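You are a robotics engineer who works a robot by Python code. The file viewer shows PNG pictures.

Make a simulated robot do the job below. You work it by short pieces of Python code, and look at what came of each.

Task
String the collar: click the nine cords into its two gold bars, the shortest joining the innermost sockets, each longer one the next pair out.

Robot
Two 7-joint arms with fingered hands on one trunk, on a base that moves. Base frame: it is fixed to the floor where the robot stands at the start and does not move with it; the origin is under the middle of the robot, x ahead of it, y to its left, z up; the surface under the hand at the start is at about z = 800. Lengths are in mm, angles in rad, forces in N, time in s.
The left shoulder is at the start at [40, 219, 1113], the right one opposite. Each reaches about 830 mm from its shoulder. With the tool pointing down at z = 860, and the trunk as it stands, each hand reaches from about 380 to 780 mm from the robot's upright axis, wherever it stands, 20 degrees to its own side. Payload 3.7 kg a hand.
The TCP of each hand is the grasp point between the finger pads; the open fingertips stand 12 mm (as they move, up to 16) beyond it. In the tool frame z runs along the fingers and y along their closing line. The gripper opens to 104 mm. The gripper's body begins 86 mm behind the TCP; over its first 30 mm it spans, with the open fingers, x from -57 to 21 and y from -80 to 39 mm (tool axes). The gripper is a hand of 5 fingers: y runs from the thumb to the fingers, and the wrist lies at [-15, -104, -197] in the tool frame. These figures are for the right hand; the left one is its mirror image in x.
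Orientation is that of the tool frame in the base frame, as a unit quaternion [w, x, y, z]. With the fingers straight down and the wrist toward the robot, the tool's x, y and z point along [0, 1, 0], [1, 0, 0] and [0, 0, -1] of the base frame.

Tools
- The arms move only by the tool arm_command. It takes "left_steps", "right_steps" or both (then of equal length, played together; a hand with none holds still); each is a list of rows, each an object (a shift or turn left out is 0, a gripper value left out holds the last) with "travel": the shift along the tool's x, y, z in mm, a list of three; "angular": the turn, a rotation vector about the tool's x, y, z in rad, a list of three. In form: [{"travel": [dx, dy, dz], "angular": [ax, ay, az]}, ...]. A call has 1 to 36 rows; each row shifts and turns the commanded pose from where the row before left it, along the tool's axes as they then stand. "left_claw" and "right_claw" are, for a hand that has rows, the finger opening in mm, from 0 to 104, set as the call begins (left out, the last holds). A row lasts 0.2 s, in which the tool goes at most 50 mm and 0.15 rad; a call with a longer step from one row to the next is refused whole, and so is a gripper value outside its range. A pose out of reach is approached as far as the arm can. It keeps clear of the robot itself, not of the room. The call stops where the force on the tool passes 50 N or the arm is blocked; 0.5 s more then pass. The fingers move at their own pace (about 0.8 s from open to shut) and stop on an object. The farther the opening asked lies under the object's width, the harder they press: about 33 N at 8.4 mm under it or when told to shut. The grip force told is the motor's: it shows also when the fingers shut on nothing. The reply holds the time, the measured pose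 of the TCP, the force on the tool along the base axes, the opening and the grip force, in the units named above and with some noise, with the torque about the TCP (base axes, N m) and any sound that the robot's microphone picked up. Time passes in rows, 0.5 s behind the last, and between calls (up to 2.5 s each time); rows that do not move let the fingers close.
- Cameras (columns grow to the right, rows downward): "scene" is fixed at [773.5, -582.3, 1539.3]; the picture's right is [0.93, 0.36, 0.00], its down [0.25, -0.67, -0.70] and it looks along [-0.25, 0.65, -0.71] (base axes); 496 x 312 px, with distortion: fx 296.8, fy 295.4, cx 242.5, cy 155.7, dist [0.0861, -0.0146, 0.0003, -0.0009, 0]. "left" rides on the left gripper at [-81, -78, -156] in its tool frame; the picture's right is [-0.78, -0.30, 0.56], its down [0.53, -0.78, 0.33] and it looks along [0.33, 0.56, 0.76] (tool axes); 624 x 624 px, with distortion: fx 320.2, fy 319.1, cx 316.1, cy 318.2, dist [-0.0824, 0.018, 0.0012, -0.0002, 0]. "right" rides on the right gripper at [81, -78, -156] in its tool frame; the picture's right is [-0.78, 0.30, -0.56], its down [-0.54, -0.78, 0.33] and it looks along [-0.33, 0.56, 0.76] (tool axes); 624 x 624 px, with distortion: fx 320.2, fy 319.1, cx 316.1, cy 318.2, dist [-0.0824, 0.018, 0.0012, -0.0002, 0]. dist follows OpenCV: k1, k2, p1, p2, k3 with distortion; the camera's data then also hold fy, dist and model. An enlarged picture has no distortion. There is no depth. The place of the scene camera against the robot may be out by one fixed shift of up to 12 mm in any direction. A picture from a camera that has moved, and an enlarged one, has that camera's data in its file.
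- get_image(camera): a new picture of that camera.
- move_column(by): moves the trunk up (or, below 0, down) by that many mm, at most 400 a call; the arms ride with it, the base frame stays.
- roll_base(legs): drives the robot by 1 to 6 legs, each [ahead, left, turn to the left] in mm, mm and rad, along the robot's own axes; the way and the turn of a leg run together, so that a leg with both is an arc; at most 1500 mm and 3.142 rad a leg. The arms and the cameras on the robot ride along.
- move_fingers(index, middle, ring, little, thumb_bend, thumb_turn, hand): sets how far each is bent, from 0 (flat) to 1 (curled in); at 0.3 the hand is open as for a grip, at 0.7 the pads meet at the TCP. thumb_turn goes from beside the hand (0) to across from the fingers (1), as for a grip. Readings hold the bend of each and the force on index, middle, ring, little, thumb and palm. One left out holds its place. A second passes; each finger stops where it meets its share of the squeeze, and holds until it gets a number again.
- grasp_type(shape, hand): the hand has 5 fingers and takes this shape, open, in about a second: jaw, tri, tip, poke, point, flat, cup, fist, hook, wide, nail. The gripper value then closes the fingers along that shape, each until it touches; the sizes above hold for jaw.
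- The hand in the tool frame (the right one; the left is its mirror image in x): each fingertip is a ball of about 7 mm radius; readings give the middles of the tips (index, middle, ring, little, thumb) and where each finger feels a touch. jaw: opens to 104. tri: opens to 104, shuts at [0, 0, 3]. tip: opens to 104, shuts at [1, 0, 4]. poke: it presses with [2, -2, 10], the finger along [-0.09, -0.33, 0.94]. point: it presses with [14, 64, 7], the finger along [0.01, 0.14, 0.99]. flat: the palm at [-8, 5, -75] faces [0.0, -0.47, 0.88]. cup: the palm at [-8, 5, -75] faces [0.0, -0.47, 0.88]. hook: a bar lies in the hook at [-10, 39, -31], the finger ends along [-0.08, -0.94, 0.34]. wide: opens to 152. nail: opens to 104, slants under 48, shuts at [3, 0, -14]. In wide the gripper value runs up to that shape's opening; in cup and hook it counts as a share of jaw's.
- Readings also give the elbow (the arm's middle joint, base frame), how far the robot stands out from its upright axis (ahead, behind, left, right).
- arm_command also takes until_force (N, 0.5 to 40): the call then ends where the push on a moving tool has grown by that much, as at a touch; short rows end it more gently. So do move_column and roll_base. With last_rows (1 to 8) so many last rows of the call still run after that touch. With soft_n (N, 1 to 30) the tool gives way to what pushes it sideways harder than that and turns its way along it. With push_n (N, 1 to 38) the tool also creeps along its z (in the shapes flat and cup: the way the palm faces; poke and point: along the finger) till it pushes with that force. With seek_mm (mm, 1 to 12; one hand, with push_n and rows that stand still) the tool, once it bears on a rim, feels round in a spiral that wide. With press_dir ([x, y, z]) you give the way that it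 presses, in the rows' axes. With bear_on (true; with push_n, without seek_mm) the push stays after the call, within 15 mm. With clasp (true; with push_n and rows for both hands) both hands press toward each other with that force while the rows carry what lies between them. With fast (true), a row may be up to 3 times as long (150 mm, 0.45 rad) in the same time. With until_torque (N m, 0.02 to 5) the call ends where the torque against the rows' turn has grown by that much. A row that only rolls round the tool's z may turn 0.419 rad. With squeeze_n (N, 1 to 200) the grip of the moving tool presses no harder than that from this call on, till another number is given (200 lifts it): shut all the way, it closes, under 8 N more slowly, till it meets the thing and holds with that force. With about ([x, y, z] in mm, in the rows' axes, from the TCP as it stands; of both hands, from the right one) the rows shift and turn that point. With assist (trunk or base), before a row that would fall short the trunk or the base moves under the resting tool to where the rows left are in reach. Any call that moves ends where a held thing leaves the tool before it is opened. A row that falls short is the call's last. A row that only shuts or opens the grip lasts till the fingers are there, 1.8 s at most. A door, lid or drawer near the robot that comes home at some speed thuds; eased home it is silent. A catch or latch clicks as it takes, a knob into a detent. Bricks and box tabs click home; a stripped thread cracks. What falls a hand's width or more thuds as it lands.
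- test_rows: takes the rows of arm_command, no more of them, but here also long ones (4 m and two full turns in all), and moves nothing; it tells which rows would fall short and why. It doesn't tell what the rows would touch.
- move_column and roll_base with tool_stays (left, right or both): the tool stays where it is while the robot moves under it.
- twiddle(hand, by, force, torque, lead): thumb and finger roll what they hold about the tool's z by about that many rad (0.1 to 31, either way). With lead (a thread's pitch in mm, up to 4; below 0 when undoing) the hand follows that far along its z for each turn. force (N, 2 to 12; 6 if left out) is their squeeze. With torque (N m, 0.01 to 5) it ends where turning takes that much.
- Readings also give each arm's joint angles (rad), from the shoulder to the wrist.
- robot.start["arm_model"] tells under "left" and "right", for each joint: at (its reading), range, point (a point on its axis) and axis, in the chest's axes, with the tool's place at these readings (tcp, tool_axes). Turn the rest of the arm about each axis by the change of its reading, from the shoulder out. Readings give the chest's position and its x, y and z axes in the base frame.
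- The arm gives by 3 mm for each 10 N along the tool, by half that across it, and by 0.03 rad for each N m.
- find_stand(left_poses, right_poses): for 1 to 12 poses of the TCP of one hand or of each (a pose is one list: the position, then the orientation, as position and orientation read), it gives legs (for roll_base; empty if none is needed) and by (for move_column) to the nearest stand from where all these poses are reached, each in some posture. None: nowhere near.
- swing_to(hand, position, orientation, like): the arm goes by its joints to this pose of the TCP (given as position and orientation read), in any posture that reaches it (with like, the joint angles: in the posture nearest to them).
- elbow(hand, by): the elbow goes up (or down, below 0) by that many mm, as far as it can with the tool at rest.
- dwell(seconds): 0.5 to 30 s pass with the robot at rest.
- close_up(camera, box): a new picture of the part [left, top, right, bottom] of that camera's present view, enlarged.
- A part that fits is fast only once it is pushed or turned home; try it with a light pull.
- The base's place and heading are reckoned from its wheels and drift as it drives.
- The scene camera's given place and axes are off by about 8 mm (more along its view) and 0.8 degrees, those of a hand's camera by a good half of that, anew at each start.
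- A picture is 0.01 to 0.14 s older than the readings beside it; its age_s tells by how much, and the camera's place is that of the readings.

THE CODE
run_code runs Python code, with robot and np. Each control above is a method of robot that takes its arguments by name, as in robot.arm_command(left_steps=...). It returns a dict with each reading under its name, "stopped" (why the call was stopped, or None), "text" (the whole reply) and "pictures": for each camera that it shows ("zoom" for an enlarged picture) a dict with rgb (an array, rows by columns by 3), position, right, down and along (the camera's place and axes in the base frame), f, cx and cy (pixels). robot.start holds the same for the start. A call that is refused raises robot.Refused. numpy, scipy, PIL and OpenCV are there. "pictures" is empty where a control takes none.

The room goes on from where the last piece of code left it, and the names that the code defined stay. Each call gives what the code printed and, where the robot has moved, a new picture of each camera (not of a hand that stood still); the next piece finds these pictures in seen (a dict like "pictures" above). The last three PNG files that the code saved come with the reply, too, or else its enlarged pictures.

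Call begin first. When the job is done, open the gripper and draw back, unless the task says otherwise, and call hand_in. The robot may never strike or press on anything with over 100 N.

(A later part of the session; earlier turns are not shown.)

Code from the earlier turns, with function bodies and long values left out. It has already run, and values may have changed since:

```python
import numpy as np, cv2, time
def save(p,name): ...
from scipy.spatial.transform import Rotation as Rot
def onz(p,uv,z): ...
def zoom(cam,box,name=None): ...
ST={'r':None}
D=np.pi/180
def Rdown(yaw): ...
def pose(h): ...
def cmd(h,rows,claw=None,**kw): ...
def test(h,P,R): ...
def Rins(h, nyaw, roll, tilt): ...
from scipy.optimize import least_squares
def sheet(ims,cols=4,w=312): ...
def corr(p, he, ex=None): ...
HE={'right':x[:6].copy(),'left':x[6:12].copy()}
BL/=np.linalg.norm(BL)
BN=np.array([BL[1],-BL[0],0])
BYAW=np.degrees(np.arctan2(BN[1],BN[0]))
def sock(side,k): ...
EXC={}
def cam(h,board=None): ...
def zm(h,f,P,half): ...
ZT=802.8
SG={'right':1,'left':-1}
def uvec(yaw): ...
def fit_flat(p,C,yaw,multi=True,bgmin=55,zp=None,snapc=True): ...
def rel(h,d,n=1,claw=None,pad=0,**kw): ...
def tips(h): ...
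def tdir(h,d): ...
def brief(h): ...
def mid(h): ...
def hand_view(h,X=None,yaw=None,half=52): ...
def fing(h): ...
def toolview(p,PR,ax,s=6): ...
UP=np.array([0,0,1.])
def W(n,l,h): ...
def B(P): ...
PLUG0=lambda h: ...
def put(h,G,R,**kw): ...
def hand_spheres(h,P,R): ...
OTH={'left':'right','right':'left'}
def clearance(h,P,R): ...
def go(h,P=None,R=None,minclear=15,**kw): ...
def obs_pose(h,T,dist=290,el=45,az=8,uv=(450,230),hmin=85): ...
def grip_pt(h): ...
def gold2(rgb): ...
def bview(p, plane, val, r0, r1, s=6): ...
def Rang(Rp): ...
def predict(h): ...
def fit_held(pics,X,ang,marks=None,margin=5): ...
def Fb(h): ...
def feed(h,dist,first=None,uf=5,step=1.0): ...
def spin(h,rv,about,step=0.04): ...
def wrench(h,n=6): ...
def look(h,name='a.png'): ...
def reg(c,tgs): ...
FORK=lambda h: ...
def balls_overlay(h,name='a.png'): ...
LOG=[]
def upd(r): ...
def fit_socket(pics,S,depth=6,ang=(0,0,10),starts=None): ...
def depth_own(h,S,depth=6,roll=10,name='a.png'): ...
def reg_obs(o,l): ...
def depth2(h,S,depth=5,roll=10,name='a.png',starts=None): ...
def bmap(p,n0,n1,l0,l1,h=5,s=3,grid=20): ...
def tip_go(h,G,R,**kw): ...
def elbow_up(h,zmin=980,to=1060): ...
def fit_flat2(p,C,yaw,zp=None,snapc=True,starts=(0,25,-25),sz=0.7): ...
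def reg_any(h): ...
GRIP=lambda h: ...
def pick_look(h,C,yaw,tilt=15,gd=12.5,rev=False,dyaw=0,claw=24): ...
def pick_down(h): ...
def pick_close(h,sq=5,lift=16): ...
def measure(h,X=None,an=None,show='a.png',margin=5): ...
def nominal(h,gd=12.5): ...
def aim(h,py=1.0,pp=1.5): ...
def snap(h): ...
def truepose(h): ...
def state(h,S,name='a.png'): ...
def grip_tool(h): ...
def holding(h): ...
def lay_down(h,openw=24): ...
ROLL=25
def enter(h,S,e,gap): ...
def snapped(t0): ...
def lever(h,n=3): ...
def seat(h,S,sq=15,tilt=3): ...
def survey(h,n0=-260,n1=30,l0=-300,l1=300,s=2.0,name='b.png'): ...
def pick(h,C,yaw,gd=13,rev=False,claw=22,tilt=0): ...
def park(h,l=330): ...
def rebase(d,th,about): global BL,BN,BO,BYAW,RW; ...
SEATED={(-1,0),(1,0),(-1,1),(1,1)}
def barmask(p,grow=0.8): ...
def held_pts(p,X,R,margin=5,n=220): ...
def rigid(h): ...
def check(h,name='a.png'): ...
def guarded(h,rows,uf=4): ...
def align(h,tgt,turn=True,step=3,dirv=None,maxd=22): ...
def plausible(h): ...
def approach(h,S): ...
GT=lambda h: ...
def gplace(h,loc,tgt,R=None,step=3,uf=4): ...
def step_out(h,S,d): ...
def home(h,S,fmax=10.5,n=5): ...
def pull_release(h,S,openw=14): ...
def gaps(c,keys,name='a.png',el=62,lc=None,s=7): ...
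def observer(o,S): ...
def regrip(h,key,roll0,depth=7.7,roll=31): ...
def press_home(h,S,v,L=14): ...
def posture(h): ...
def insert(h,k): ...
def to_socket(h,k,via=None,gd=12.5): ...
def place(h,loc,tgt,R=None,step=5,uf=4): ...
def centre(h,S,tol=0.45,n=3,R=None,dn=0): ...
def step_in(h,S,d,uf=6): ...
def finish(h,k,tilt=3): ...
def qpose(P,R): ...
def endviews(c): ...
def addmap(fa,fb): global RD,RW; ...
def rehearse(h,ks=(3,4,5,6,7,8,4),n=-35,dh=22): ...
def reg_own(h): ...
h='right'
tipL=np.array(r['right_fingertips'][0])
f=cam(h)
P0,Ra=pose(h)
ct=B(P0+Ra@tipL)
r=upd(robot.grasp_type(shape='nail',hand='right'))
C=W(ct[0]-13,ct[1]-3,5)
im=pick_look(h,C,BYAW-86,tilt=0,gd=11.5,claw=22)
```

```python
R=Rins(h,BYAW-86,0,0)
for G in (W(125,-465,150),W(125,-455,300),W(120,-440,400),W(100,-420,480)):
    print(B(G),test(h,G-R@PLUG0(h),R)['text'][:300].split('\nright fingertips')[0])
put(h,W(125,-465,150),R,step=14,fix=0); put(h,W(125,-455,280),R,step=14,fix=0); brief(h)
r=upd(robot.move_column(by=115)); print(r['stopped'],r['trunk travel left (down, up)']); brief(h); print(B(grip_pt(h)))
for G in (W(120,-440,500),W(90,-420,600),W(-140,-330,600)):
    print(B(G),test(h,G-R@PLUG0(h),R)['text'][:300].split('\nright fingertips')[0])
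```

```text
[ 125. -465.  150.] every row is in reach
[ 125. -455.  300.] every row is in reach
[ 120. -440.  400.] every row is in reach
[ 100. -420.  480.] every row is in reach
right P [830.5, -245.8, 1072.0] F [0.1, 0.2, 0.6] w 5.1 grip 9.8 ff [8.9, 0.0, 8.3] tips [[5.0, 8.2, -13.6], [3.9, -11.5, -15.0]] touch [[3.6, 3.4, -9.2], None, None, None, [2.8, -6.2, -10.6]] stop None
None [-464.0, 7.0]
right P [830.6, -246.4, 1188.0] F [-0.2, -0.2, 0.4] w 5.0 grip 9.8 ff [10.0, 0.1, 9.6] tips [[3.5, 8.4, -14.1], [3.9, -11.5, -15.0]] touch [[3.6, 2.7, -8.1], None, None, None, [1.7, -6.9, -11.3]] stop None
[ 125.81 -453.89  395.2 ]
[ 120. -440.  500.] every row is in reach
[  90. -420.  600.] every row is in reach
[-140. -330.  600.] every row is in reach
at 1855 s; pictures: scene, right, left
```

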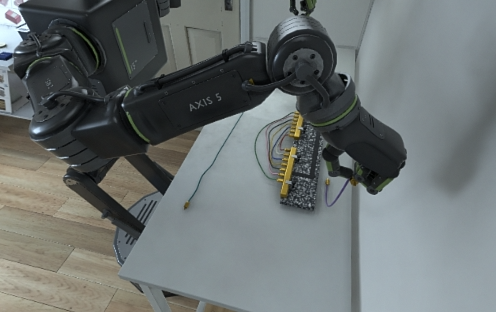

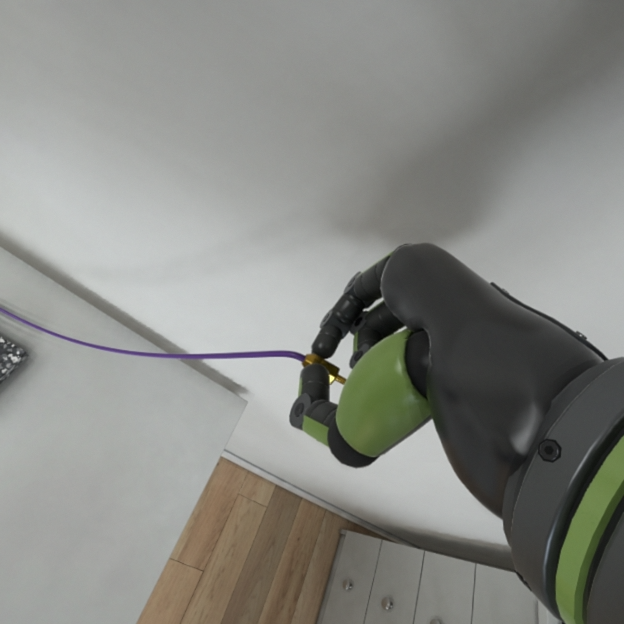

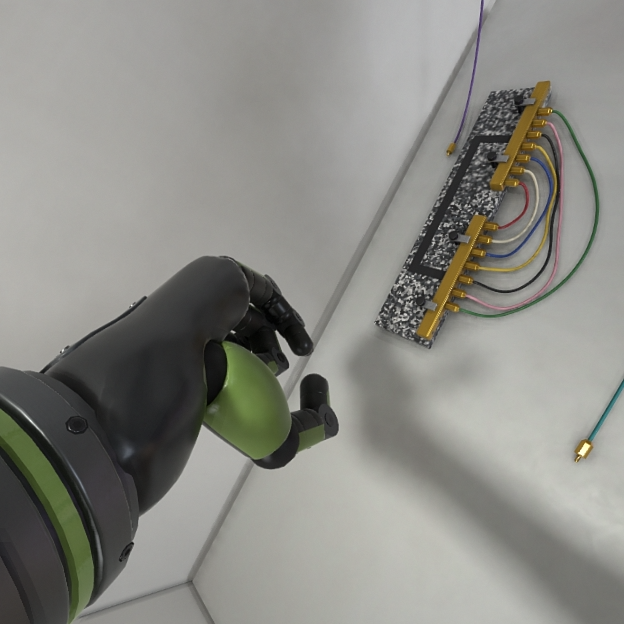

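```python
put(h,W(125,-452,500),R,step=8,fix=0); put(h,W(120,-445,545),R,step=3,fix=0); put(h,W(115,-430,600),R,step=4,fix=0); upd(robot.dwell(seconds=2)); brief(h); print(ST['r']['right_joint angles'])
```

```text
>> right hand out of reach, approached as far as the arm can: row 9 (row 9: the arm is stretched; short by 5.0 mm and 0.0 rad)
go right err 28.3 mm 0.005 rad t: 1864.2
right P [819.2, -232.1, 1365.9] F [-0.04, 0.12, -0.26] w 4.9 grip 9.9 ff [9.9, 0.0, 9.8] tips [[3.5, 8.4, -14.1], [2.8, -11.9, -14.0]] touch [[1.6, 3.9, -9.2], None, None, None, [2.9, -7.8, -10.0]] stop None
[2.143, 0.311, -1.196, 0.168, 1.246, -1.564, -0.192]
at 1866 s; pictures: scene, right
```

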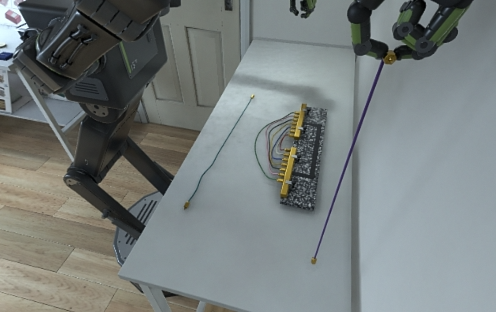

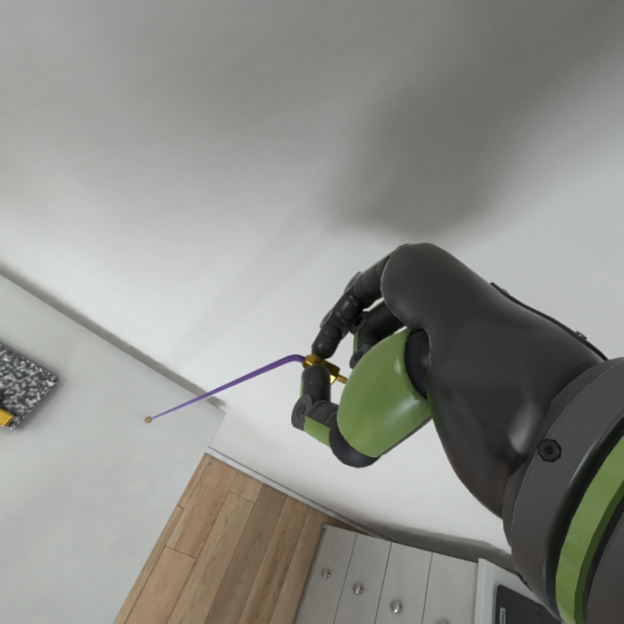

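```python
put(h,W(70,-425,590),R,step=4,fix=0); put(h,W(-60,-400,602),R,step=6,fix=0); brief(h)
r=upd(robot.roll_base(legs=[[-100,0,0],[0,275,0]])); print(r['stopped'],r['robot x, y, heading']); upd(robot.dwell(seconds=2)); print(B(grip_pt(h)))
f,n=reg_any('left'); print(n,EXC['left'])
for G in (W(-135,275,602),W(-135,275,562),W(-160,200,520),W(-180,100,440),W(-185,-10,330)):
    print(B(G),test(h,G-R@PLUG0(h),R)['text'][:300].split('\nright fingertips')[0])
```

```text
right P [639.3, -210.8, 1394.1] F [-0.1, -0.7, 0.6] w 4.3 grip 9.9 ff [10.0, 0.1, 9.2] tips [[3.5, 8.4, -14.1], [3.1, -12.2, -14.4]] touch [[0.4, 3.2, -8.8], None, None, None, [2.4, -6.6, -11.0]] stop None
None [13.8, 294.9, 0.127]
[-168.52 -119.97  601.2 ]
1297 [-0.   -0.   -0.01  8.55 -9.61 -2.62]
[-135.  275.  602.] every row is in reach
[-135.  275.  562.] every row is in reach
[-160.  200.  520.] every row is in reach
[-180.  100.  440.] every row is in reach
[-185.  -10.  330.] every row is in reach
at 1883 s; pictures: scene, right, left, 3462_zoom.png
```

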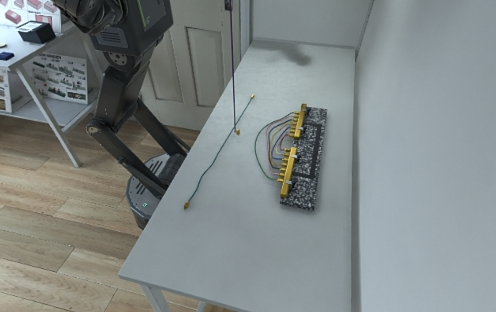

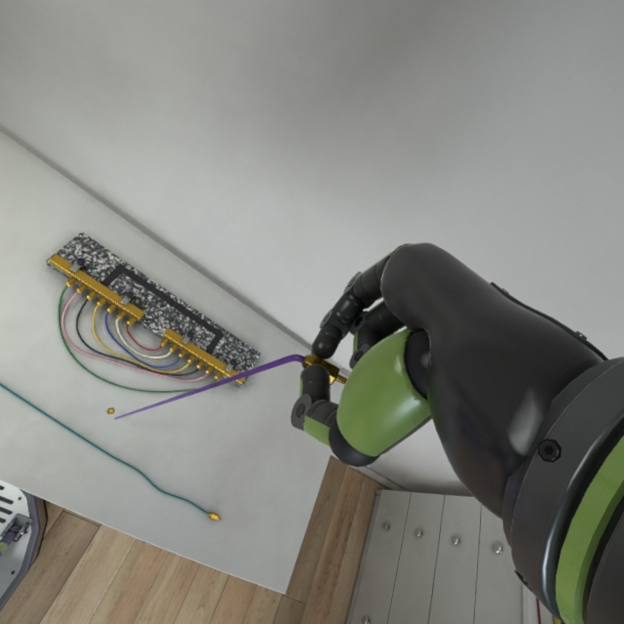

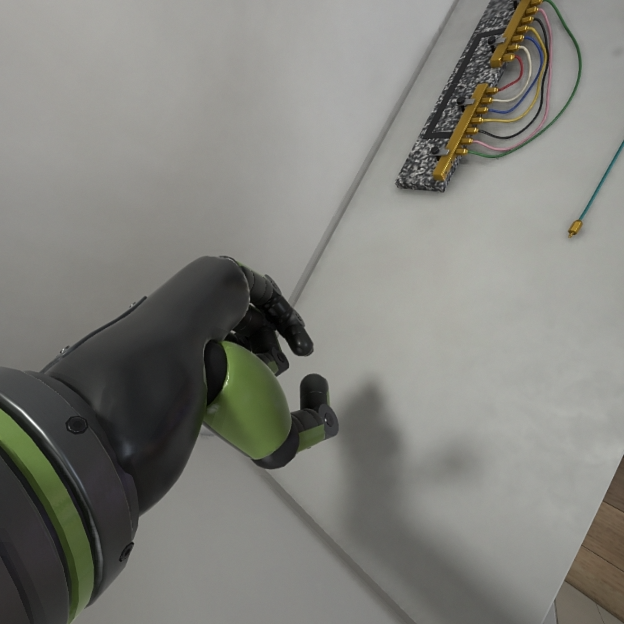

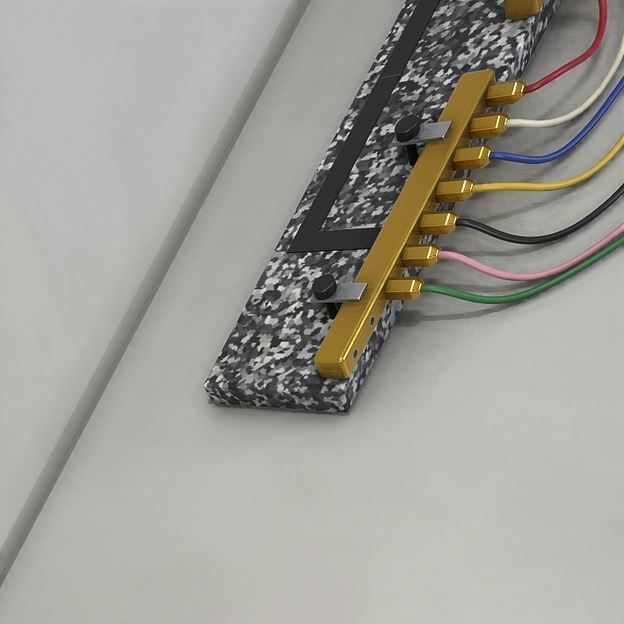

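```python
upd(robot.dwell(seconds=6)); ims=[]
for i in range(3):
    f=cam('right'); ims.append(zoom('right',[65,365,169,469])['rgb']); upd(robot.dwell(seconds=0.5))
ims.append(zoom('scene',[200,95,284,148])['rgb'])
save(sheet(ims[:3],3,400),'a.png'); save(ims[3],'b.png')
```

```text
at 1893 s; pictures: scene, a.png, b.png
```

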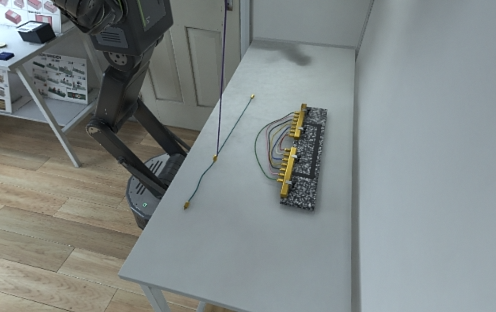

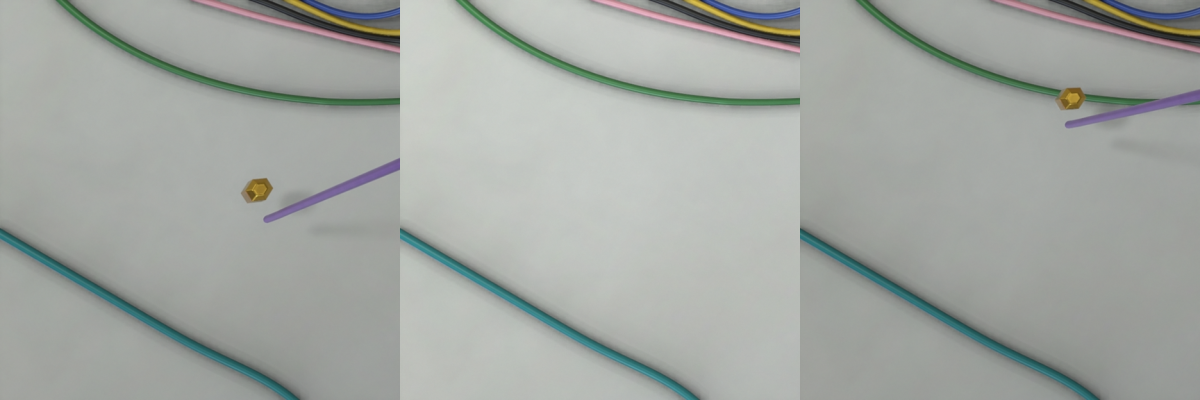

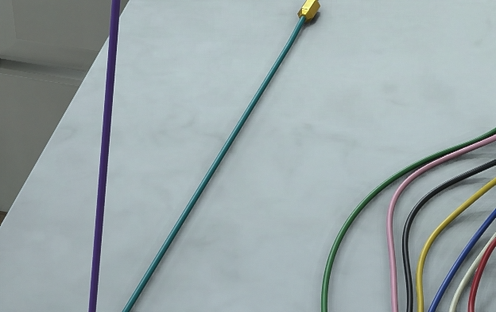

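```python
def swing(n=7,hh=55):
    out=[]
    for i in range(n):
        r=cmd('right',[{}]*1); f=corr(snap('right'),HE['right']); G=grip_pt('right')
        hsv=cv2.cvtColor(f['rgb'],cv2.COLOR_RGB2HSV); m=((hsv[...,0]>120)&(hsv[...,0]<150)&(hsv[...,1]>45)).astype(np.uint8)
        m[:,290:]=0; k,lab,st,ce=cv2.connectedComponentsWithStats(cv2.dilate(m,np.ones((3,3))))
        j=1+np.argmax(st[1:,4]); ys,xs=np.nonzero(lab==j); q=np.argmax((xs-295)**2+(ys-355)**2)
        P=onz(f,np.array([xs[q],ys[q]],float),ZT+hh+25); out.append([r['t'] if 't' in r else 0,*(B(P)-B(G))[:2]])
    out=np.array(out); print(np.round(out.T,1)); return out
swing()
put(h,W(-135,265,602),R,step=11,fix=0); upd(robot.dwell(seconds=30)); swing();
```

```text
[[1896.2 1896.6 1897.  1897.4 1897.8 1898.2 1898.6]
 [ -52.1   37.9   57.1  -31.5  -36.4   66.1   41. ]
 [ -31.6   -5.8   50.2   14.1  -25.2    6.    37.1]]
[[1937.6 1937.9 1938.3 1938.6 1938.9 1939.2 1939.5]
 [  39.6   39.6   46.3   39.5   39.5   39.5   39.5]
 [ -13.7  -13.6  -17.9  -13.5  -13.5  -13.5  -13.5]]
at 1940 s; pictures: scene, right
```

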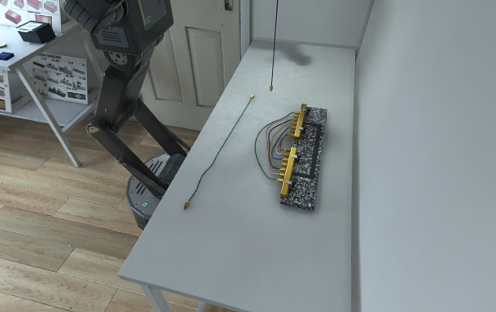

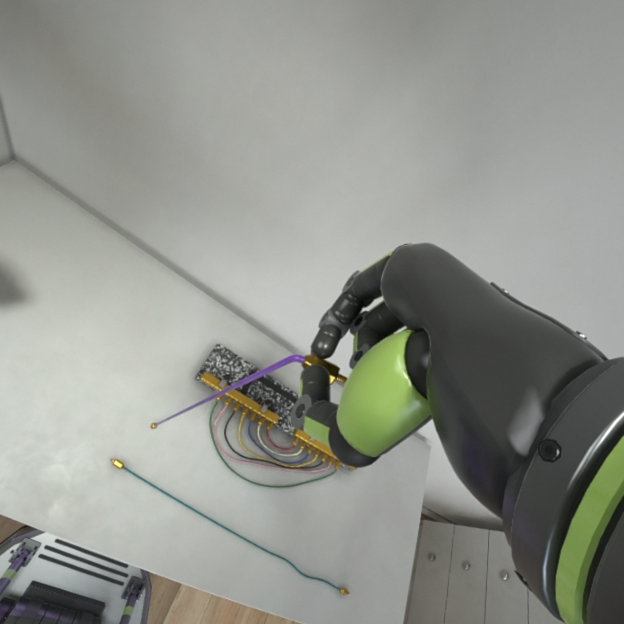

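```python
put(h,W(-140,272,566),R,step=5,fix=0); put(h,W(-145,235,535),R,step=5,fix=0); put(h,W(-168,180,495),R,step=9,fix=0); put(h,W(-190,70,385),R,step=11,fix=0)
r=upd(robot.roll_base(legs=[[0,-140,0]])); print(r['stopped'],r['robot x, y, heading'],B(grip_pt(h)))
r=upd(robot.move_column(by=-115)); print(r['stopped'],r['trunk travel left (down, up)'],B(grip_pt(h)))
put(h,W(-185,-150,150),R,step=12,fix=0); put(h,W(-165,-200,60),Rins(h,BYAW-75,0,0),step=12,fix=0); brief(h)
f,n=reg_any('right'); print(n,EXC['right'])
```

```text
None [25.4, 152.8, 0.123] [-185.66  -74.27  385.08]
None [-350.0, 121.0] [-186.05  -72.09  271.67]
right P [515.0, -21.5, 851.1] F [0.1, -0.1, -0.8] w 4.7 grip 9.6 ff [9.7, 0.0, 9.6] tips [[3.5, 8.4, -14.1], [3.3, -11.5, -15.6]] touch [[0.7, 2.4, -9.4], None, None, None, [2.6, -7.2, -11.1]] stop None
588 [ 0.    0.   -0.01 -0.86 -3.44  2.84]
at 1959 s; pictures: scene, right, left, 3522_zoom.png
```

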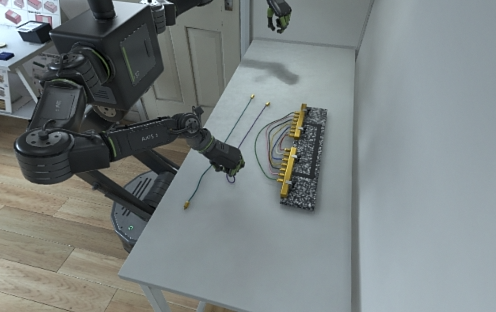

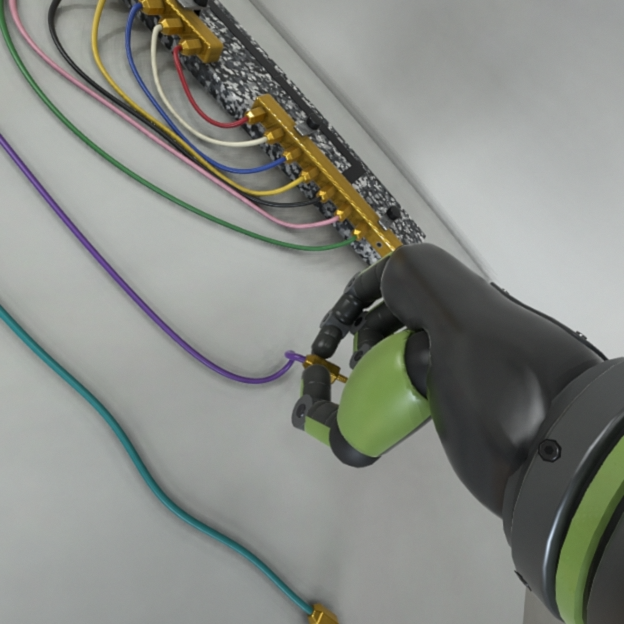

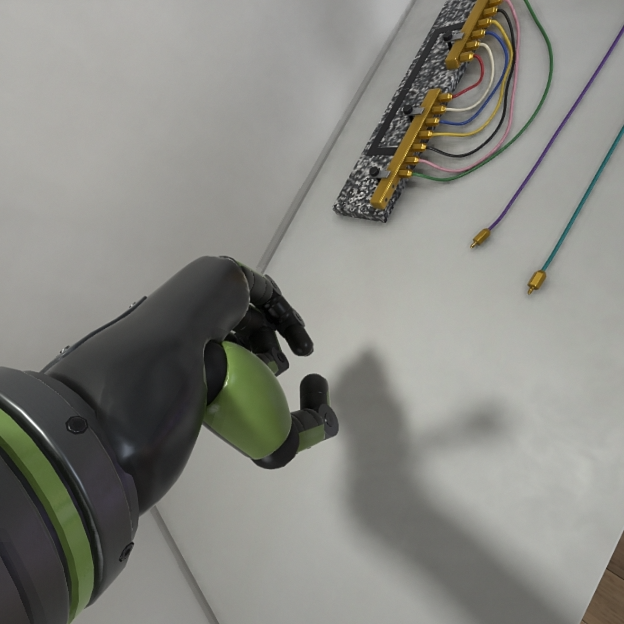

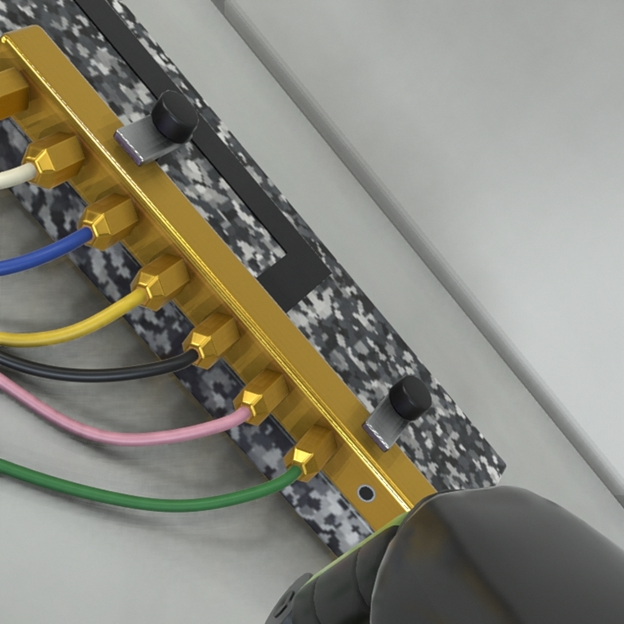

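```python
put(h,W(-205,-235,45),Rins(h,BYAW-70,0,0),step=10,fix=0)
r=upd(robot.roll_base(legs=[[108,0,0]])); print(r['stopped'],r['robot x, y, heading'],B(grip_pt(h)))
go('left',W(-70,250,190),Rdown(BYAW-40),fix=0); elbow_up('left'); cmd('left',[{}]*2)
def drift(c='left',do=True):
    f,n=reg_any(c); ex=EXC[c].copy(); print('reg',n,np.round(ex[:3]*1000,1),ex[3:])
    if do and n>300: rebase(-ex[3:5],-ex[2],f['position'])
drift(); drift(do=False); drift('right',False); print(BYAW*D,B(np.r_[ST['r']['robot x, y, heading'][:2],0]))
f=survey('left',-280,60,-320,400,s=1.6)
```

```text
None [136.8, 164.6, 0.127] [ -91.2  -232.35   45.12]
reg 739 [  0.3  -1.  -12. ] [ 2.9  -5.29 -0.63]
reg 919 [ 0.6 -1.3  0.2] [-0.07 -0.14 -0.65]
reg 567 [-1.  -1.6 -0.2] [-0.09  1.53  2.6 ]
0.11079966143693805 [-521.07   19.   -802.8 ]
at 1965 s; pictures: scene, right, left, b.png
```

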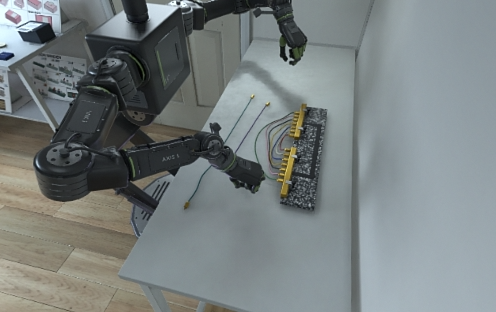

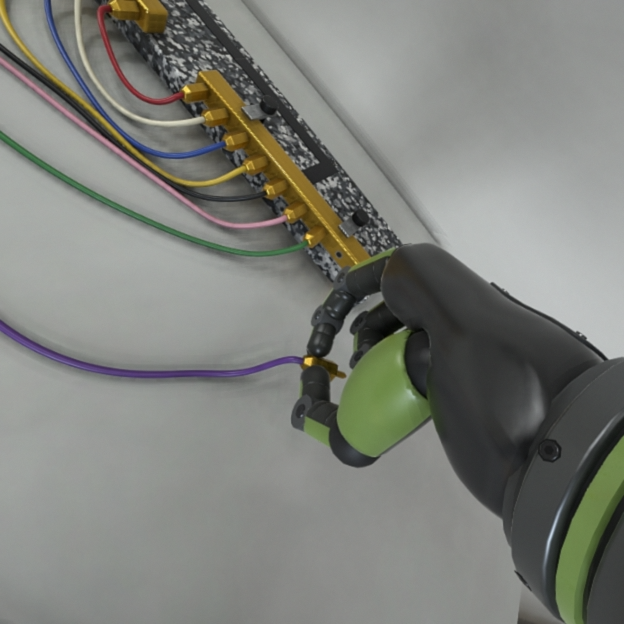

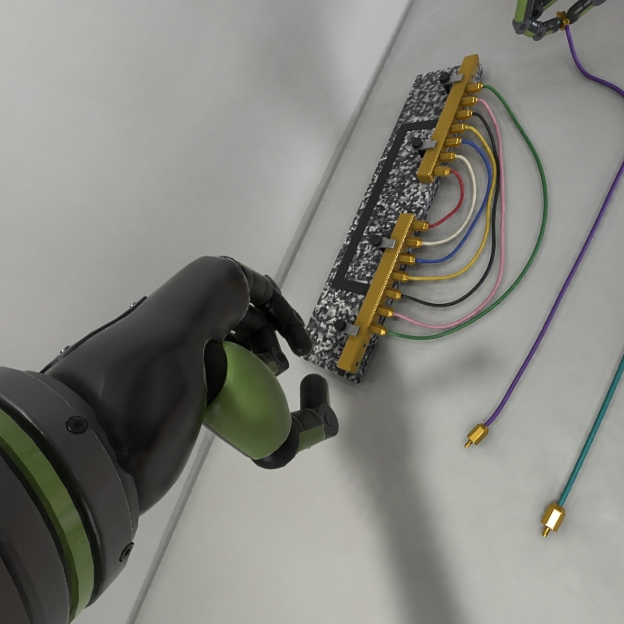

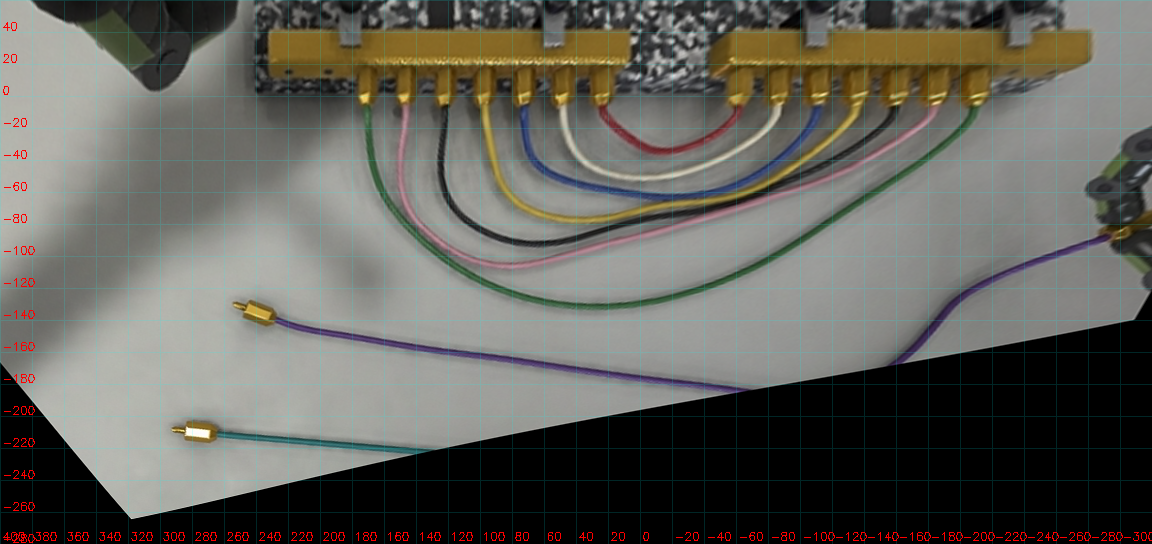

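```python
S=to_socket(h,7,via=W(-90,-202,42),gd=11)
```

```text
right P [631.5, 5.1, 832.3] F [0.22, 0.15, 0.29] w 4.2 grip 9.6 ff [9.4, 0.0, 9.6] tips [[5.7, 7.8, -13.3], [3.9, -11.8, -14.5]] touch [[6.3, 2.8, -8.1], None, None, None, [4.9, -7.8, -9.5]] stop None
tip [ -29.9  -195.88   38.95] ypr [ 5.1  -2.27 20.88] inl [144, 108] reg 803 248 in tool [-6.51 -0.94 -9.56] [-1.    0.05 -0.04]
plausible True [1.04, 0.271, -0.998, 1.194, 1.805, -0.747, -0.922] [1.197, 0.951, -1.457, 1.258, 2.555, -1.271, -1.593]
at 1976 s; pictures: scene, right, left, a.png
```

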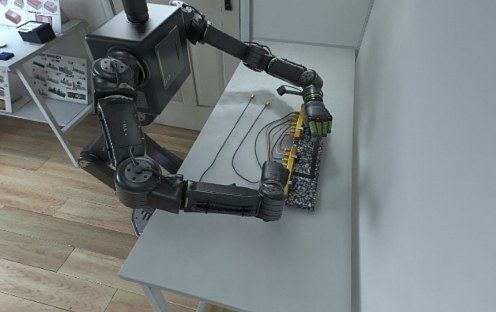

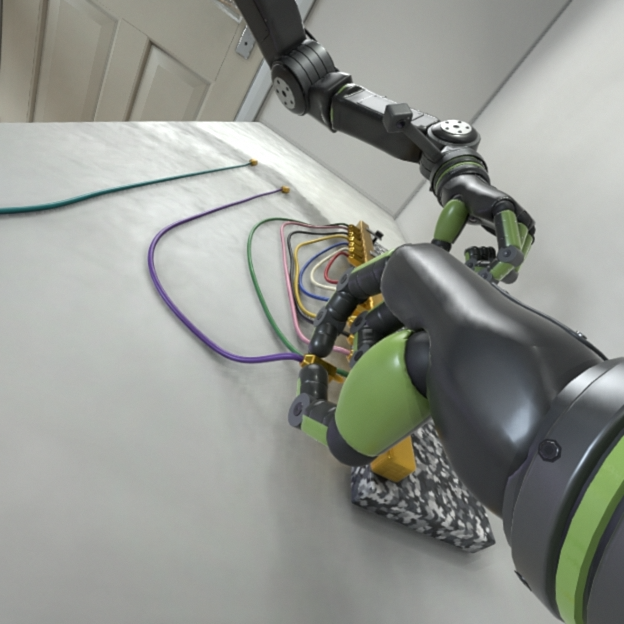

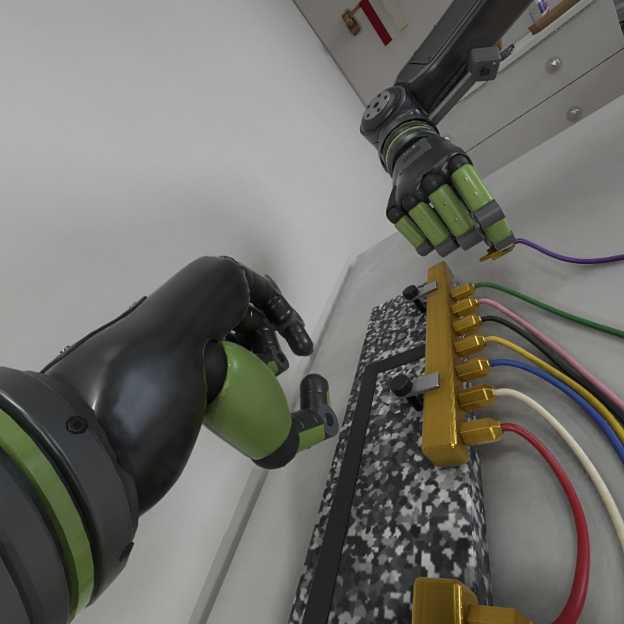

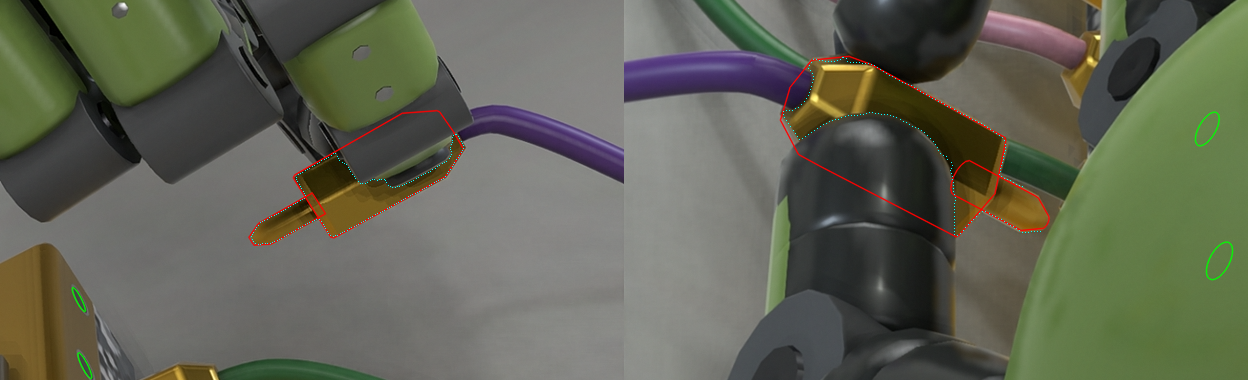

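```python
def hand_ang(h):
    R=pose(h)[1]; f=lambda v: Rot.from_matrix(R.T@Rins(h,BYAW+v[0],v[1],v[2])).as_rotvec()
    return least_squares(f,[0,ROLL,0]).x
def seat(h,S,sq=15,tilt=3):
    t0=len(LOG); cmd(h,[{}]*4,claw=0,squeeze_n=sq)
    for i in range(3):
        F=step_in(h,S,2.0)
        if snapped(t0) or F[0]<-5.0: break
    if not snapped(t0):
        y,ro,ti=hand_ang(h); y2=y-SG[h]*0.2*(tilt-ti); print('hand',round(y,1),round(ro,1),round(ti,1))
        centre(h,S,R=Rins(h,BYAW+y2,ro,max(tilt,ti)),dn=0.2*min(0,F[0]),n=2)
        for i in range(8):
            F=step_in(h,S,1.5)
            if snapped(t0) or F[0]<-12.5: break
    print('SNAP' if snapped(t0) else 'no snap', 'lever',lever(h))
    return snapped(t0)
insert(h,7)
```

```text
rigid tip [ -15.51 -199.05   32.  ] ypr [-0.53  2.24 21.  ] agree [141, 122]
tip [-4.77  0.99  0.11] F [ 0.02  0.32 -0.43]
feed 8.274093829448393 TCP [ -12.29 -191.14   21.9 ] F [-1.76  0.48 -0.2 ] tips [[4.0, 8.2, -13.1], [6.0, -12.3, -14.7]] ff [10.1, 0.0, 0.1, 8.5] None []
if no slip: tip [2.97 2.29 0.14] ypr [-0.52  1.78 20.92] 208
Traceback (most recent call last):
  File "code164", line 17, in <module>
    insert(h,7)
    ~~~~~~^^^^^
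  File "code103", line 6, in insert
    if t[0]<2.0 or np.hypot(t[1],t[2])>1.6 or Fb(h)[0]<-4: raise RuntimeError('entry doubtful')
                                                           ^^^^^^^^^^^^^^^^^^^^^^^^^^^^^^^^^^^^
RuntimeError: entry doubtful
at 1984 s; pictures: scene, right, a.png
```

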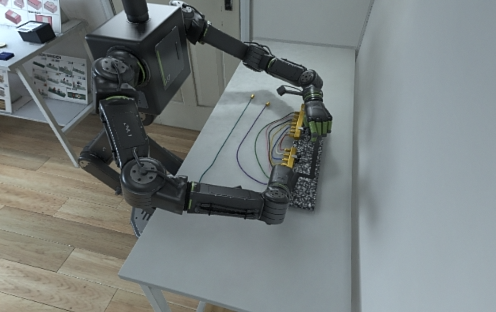

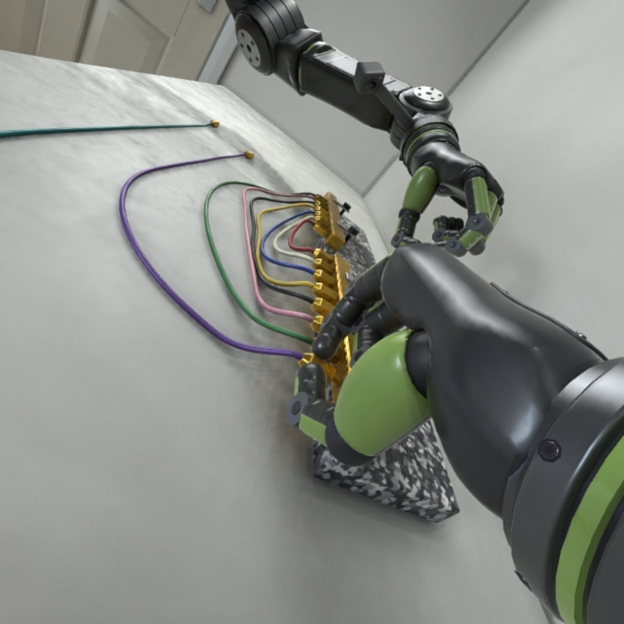

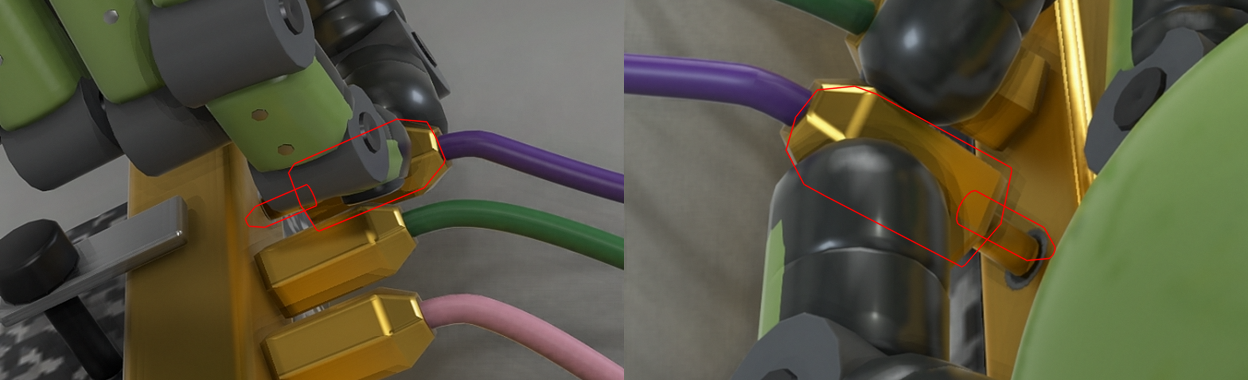

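```python
centre(h,S,n=3); state(h,S)
```

```text
grip pt [-16.39  -1.04  -0.18] F [-1.93  1.3  -0.72]
if no slip: tip [ 2.83 -1.21  0.39] ypr [-0.53  1.7  20.88] 182
at 1987 s; pictures: scene, right, a.png
```

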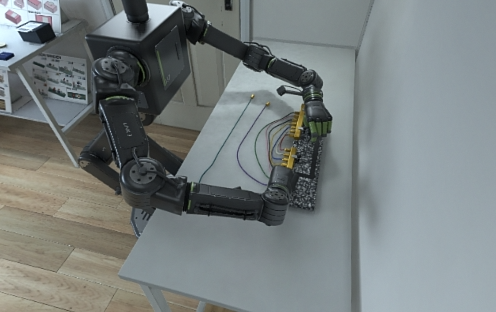

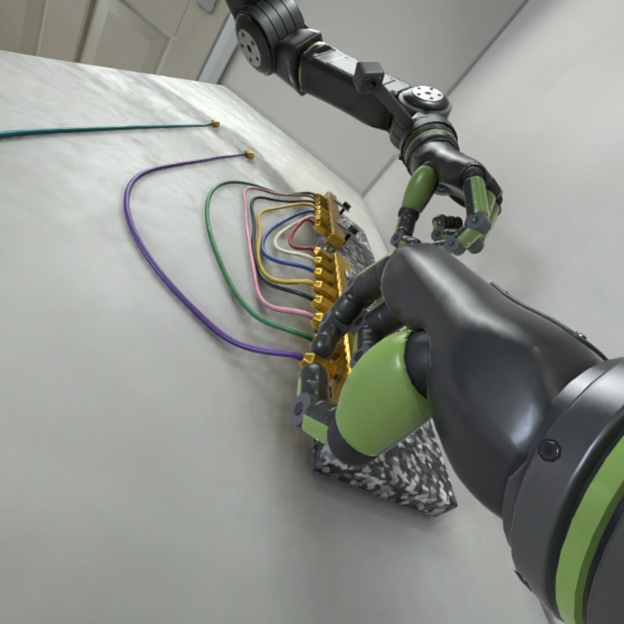

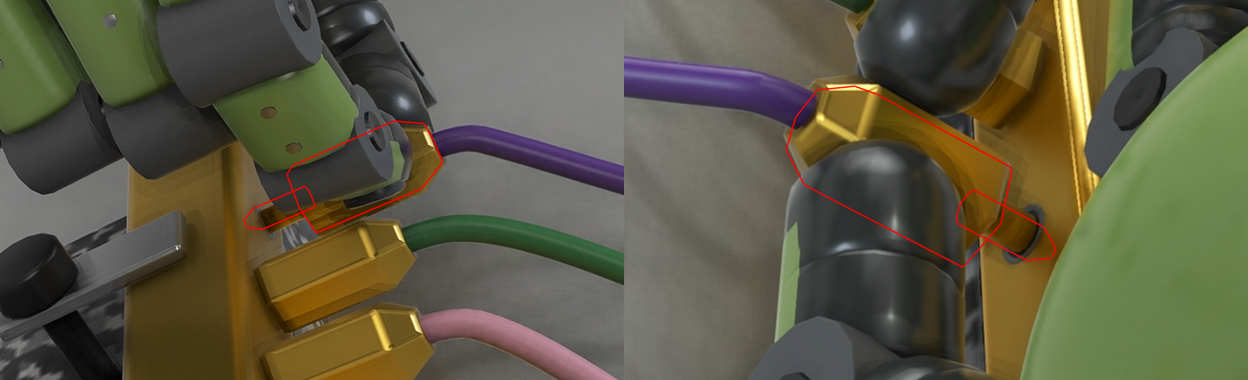

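```python
def rest(h,k):
    S=sock(-SG[h],k); ok=seat(h,S,sq=17)
    if not ok: look(h); raise RuntimeError('no snap')
    home(h,S,fmax=10.5,n=6); SEATED.add((-SG[h],k)); pull_release(h,S)
    o=OTH[h]; fo=cam(o); save(zm(o,fo,S-12*BN,52)['rgb'][130:500],'a.png')
rest(h,7)
```

```text
step [-16.55  -0.44  -0.26] F [-3.84  1.98 -0.12] ff 15.7 15.7 
 step [-15.15  -1.05  -0.42] F [-6.8   1.   -0.91] ff 15.9 16.3 
hand -2.4 25.3 -1.7
grip pt [-14.26  -0.03  -0.1 ] F [-1.76  0.26 -3.65]
 step [-14.14   0.04  -0.17] F [-5.04  0.56 -3.28] ff 17.0 17.1 
 step [-14.07   0.22   0.32] F [-7.33  1.63 -2.27] ff 17.2 16.7 
   >> heard: snap
 step [-13.51   0.36   0.2 ] F [-5.39  1.79 -2.28] ff 17.6 16.7 
SNAP lever [-1.99 -0.91  3.34]
 step [-10.57  -0.14  -0.04] F [-5.9   1.57 -2.8 ] ff 17.5 16.7 
 step [-9.6  -0.21  0.01] F [-8.11 -0.04 -1.96] ff 17.0 17.2 
 step [-9.54 -0.08  0.08] F [-11.29   0.93  -1.67] ff 17.6 17.3 
unload [0.4] open [ 0.6   0.18 -0.01] [0.0, 0.1, 0.0, 0.0, 0.0, 0.0]
at 2009 s; pictures: scene, right, a.png
```

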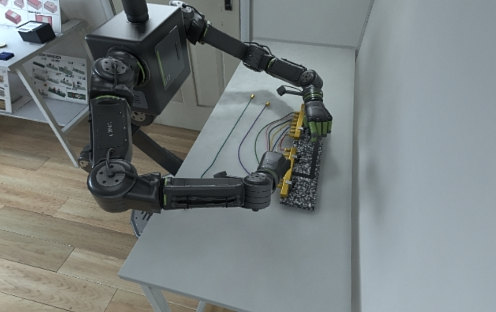

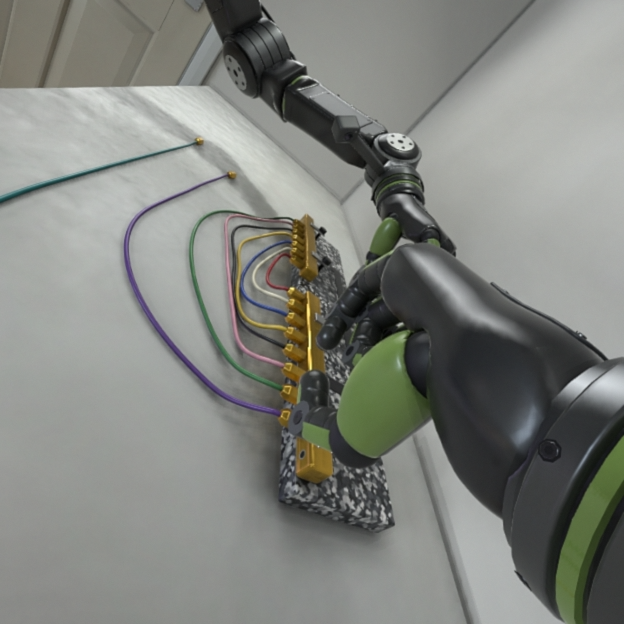

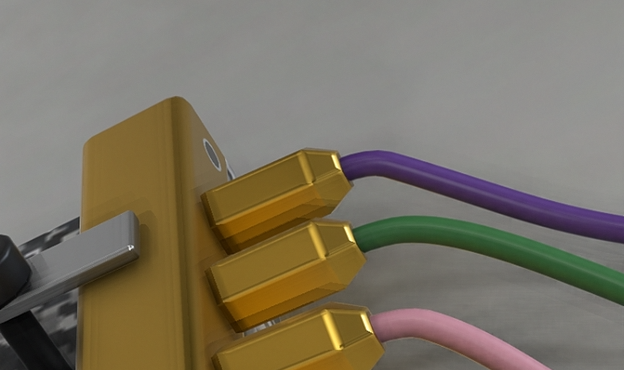

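```python
park('right')
h='left'
P0,R=pose(h); go(h,P0+UP*80,None,fix=0)
go('left',W(-70,250,190),Rdown(BYAW-40),fix=0); elbow_up(h)
f=survey('left',-260,60,-260,400,s=1.6,name='a.png')
pick(h,W(-135,239,5),BYAW+74,gd=12,claw=22); brief(h)
```

```text
go right err 3.2 mm 0.002 rad t: 2009.7
go left err 4.5 mm 0.003 rad t: 2016.1
go left err 3.2 mm 0.007 rad t: 2017.6
plug [-133.    246.67    5.22] yaw 68.7 score 0.72 reg 626 [-0.57 -0.83  1.01]
low: plug [-132.9   246.59    5.22] 69.2 score 0.57 reg 400 err along -0.7 across -1.0 z -5.7
low: plug [-132.78  246.81    5.19] 69.2 score 0.60 reg 404 err along 0.1 across 0.3 z -6.0
left P [498.6, 424.8, 792.4] F [0.39, 0.0, 2.99] w 8.9 grip 5.3 ff [5.0, 0.1, 4.3] tips [[-4.0, 10.0, -14.2], [-3.6, -13.1, -16.1]] touch [[-5.6, 6.5, -10.5], None, None, None, [-3.4, -7.9, -12.7]] stop None
left P [497.5, 425.3, 808.7] F [-0.05, 0.12, -0.01] w 6.2 grip 4.8 ff [3.3, 0.0, 3.4] tips [[-4.6, 8.6, -14.5], [-2.7, -12.5, -14.8]] touch [[-1.2, 3.1, -9.7], None, None, None, [-1.8, -5.9, -9.7]] stop None
left P [497.7, 425.3, 808.7] F [0.11, -0.11, 0.06] w 4.7 grip 9.9 ff [8.6, 0.1, 8.5] tips [[-4.1, 7.7, -14.6], [-3.2, -12.2, -14.9]] touch [[-4.2, 3.5, -10.3], None, None, None, [-3.8, -7.4, -9.8]] stop None
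at 2030 s; pictures: scene, right, left, a.png, b.png
```

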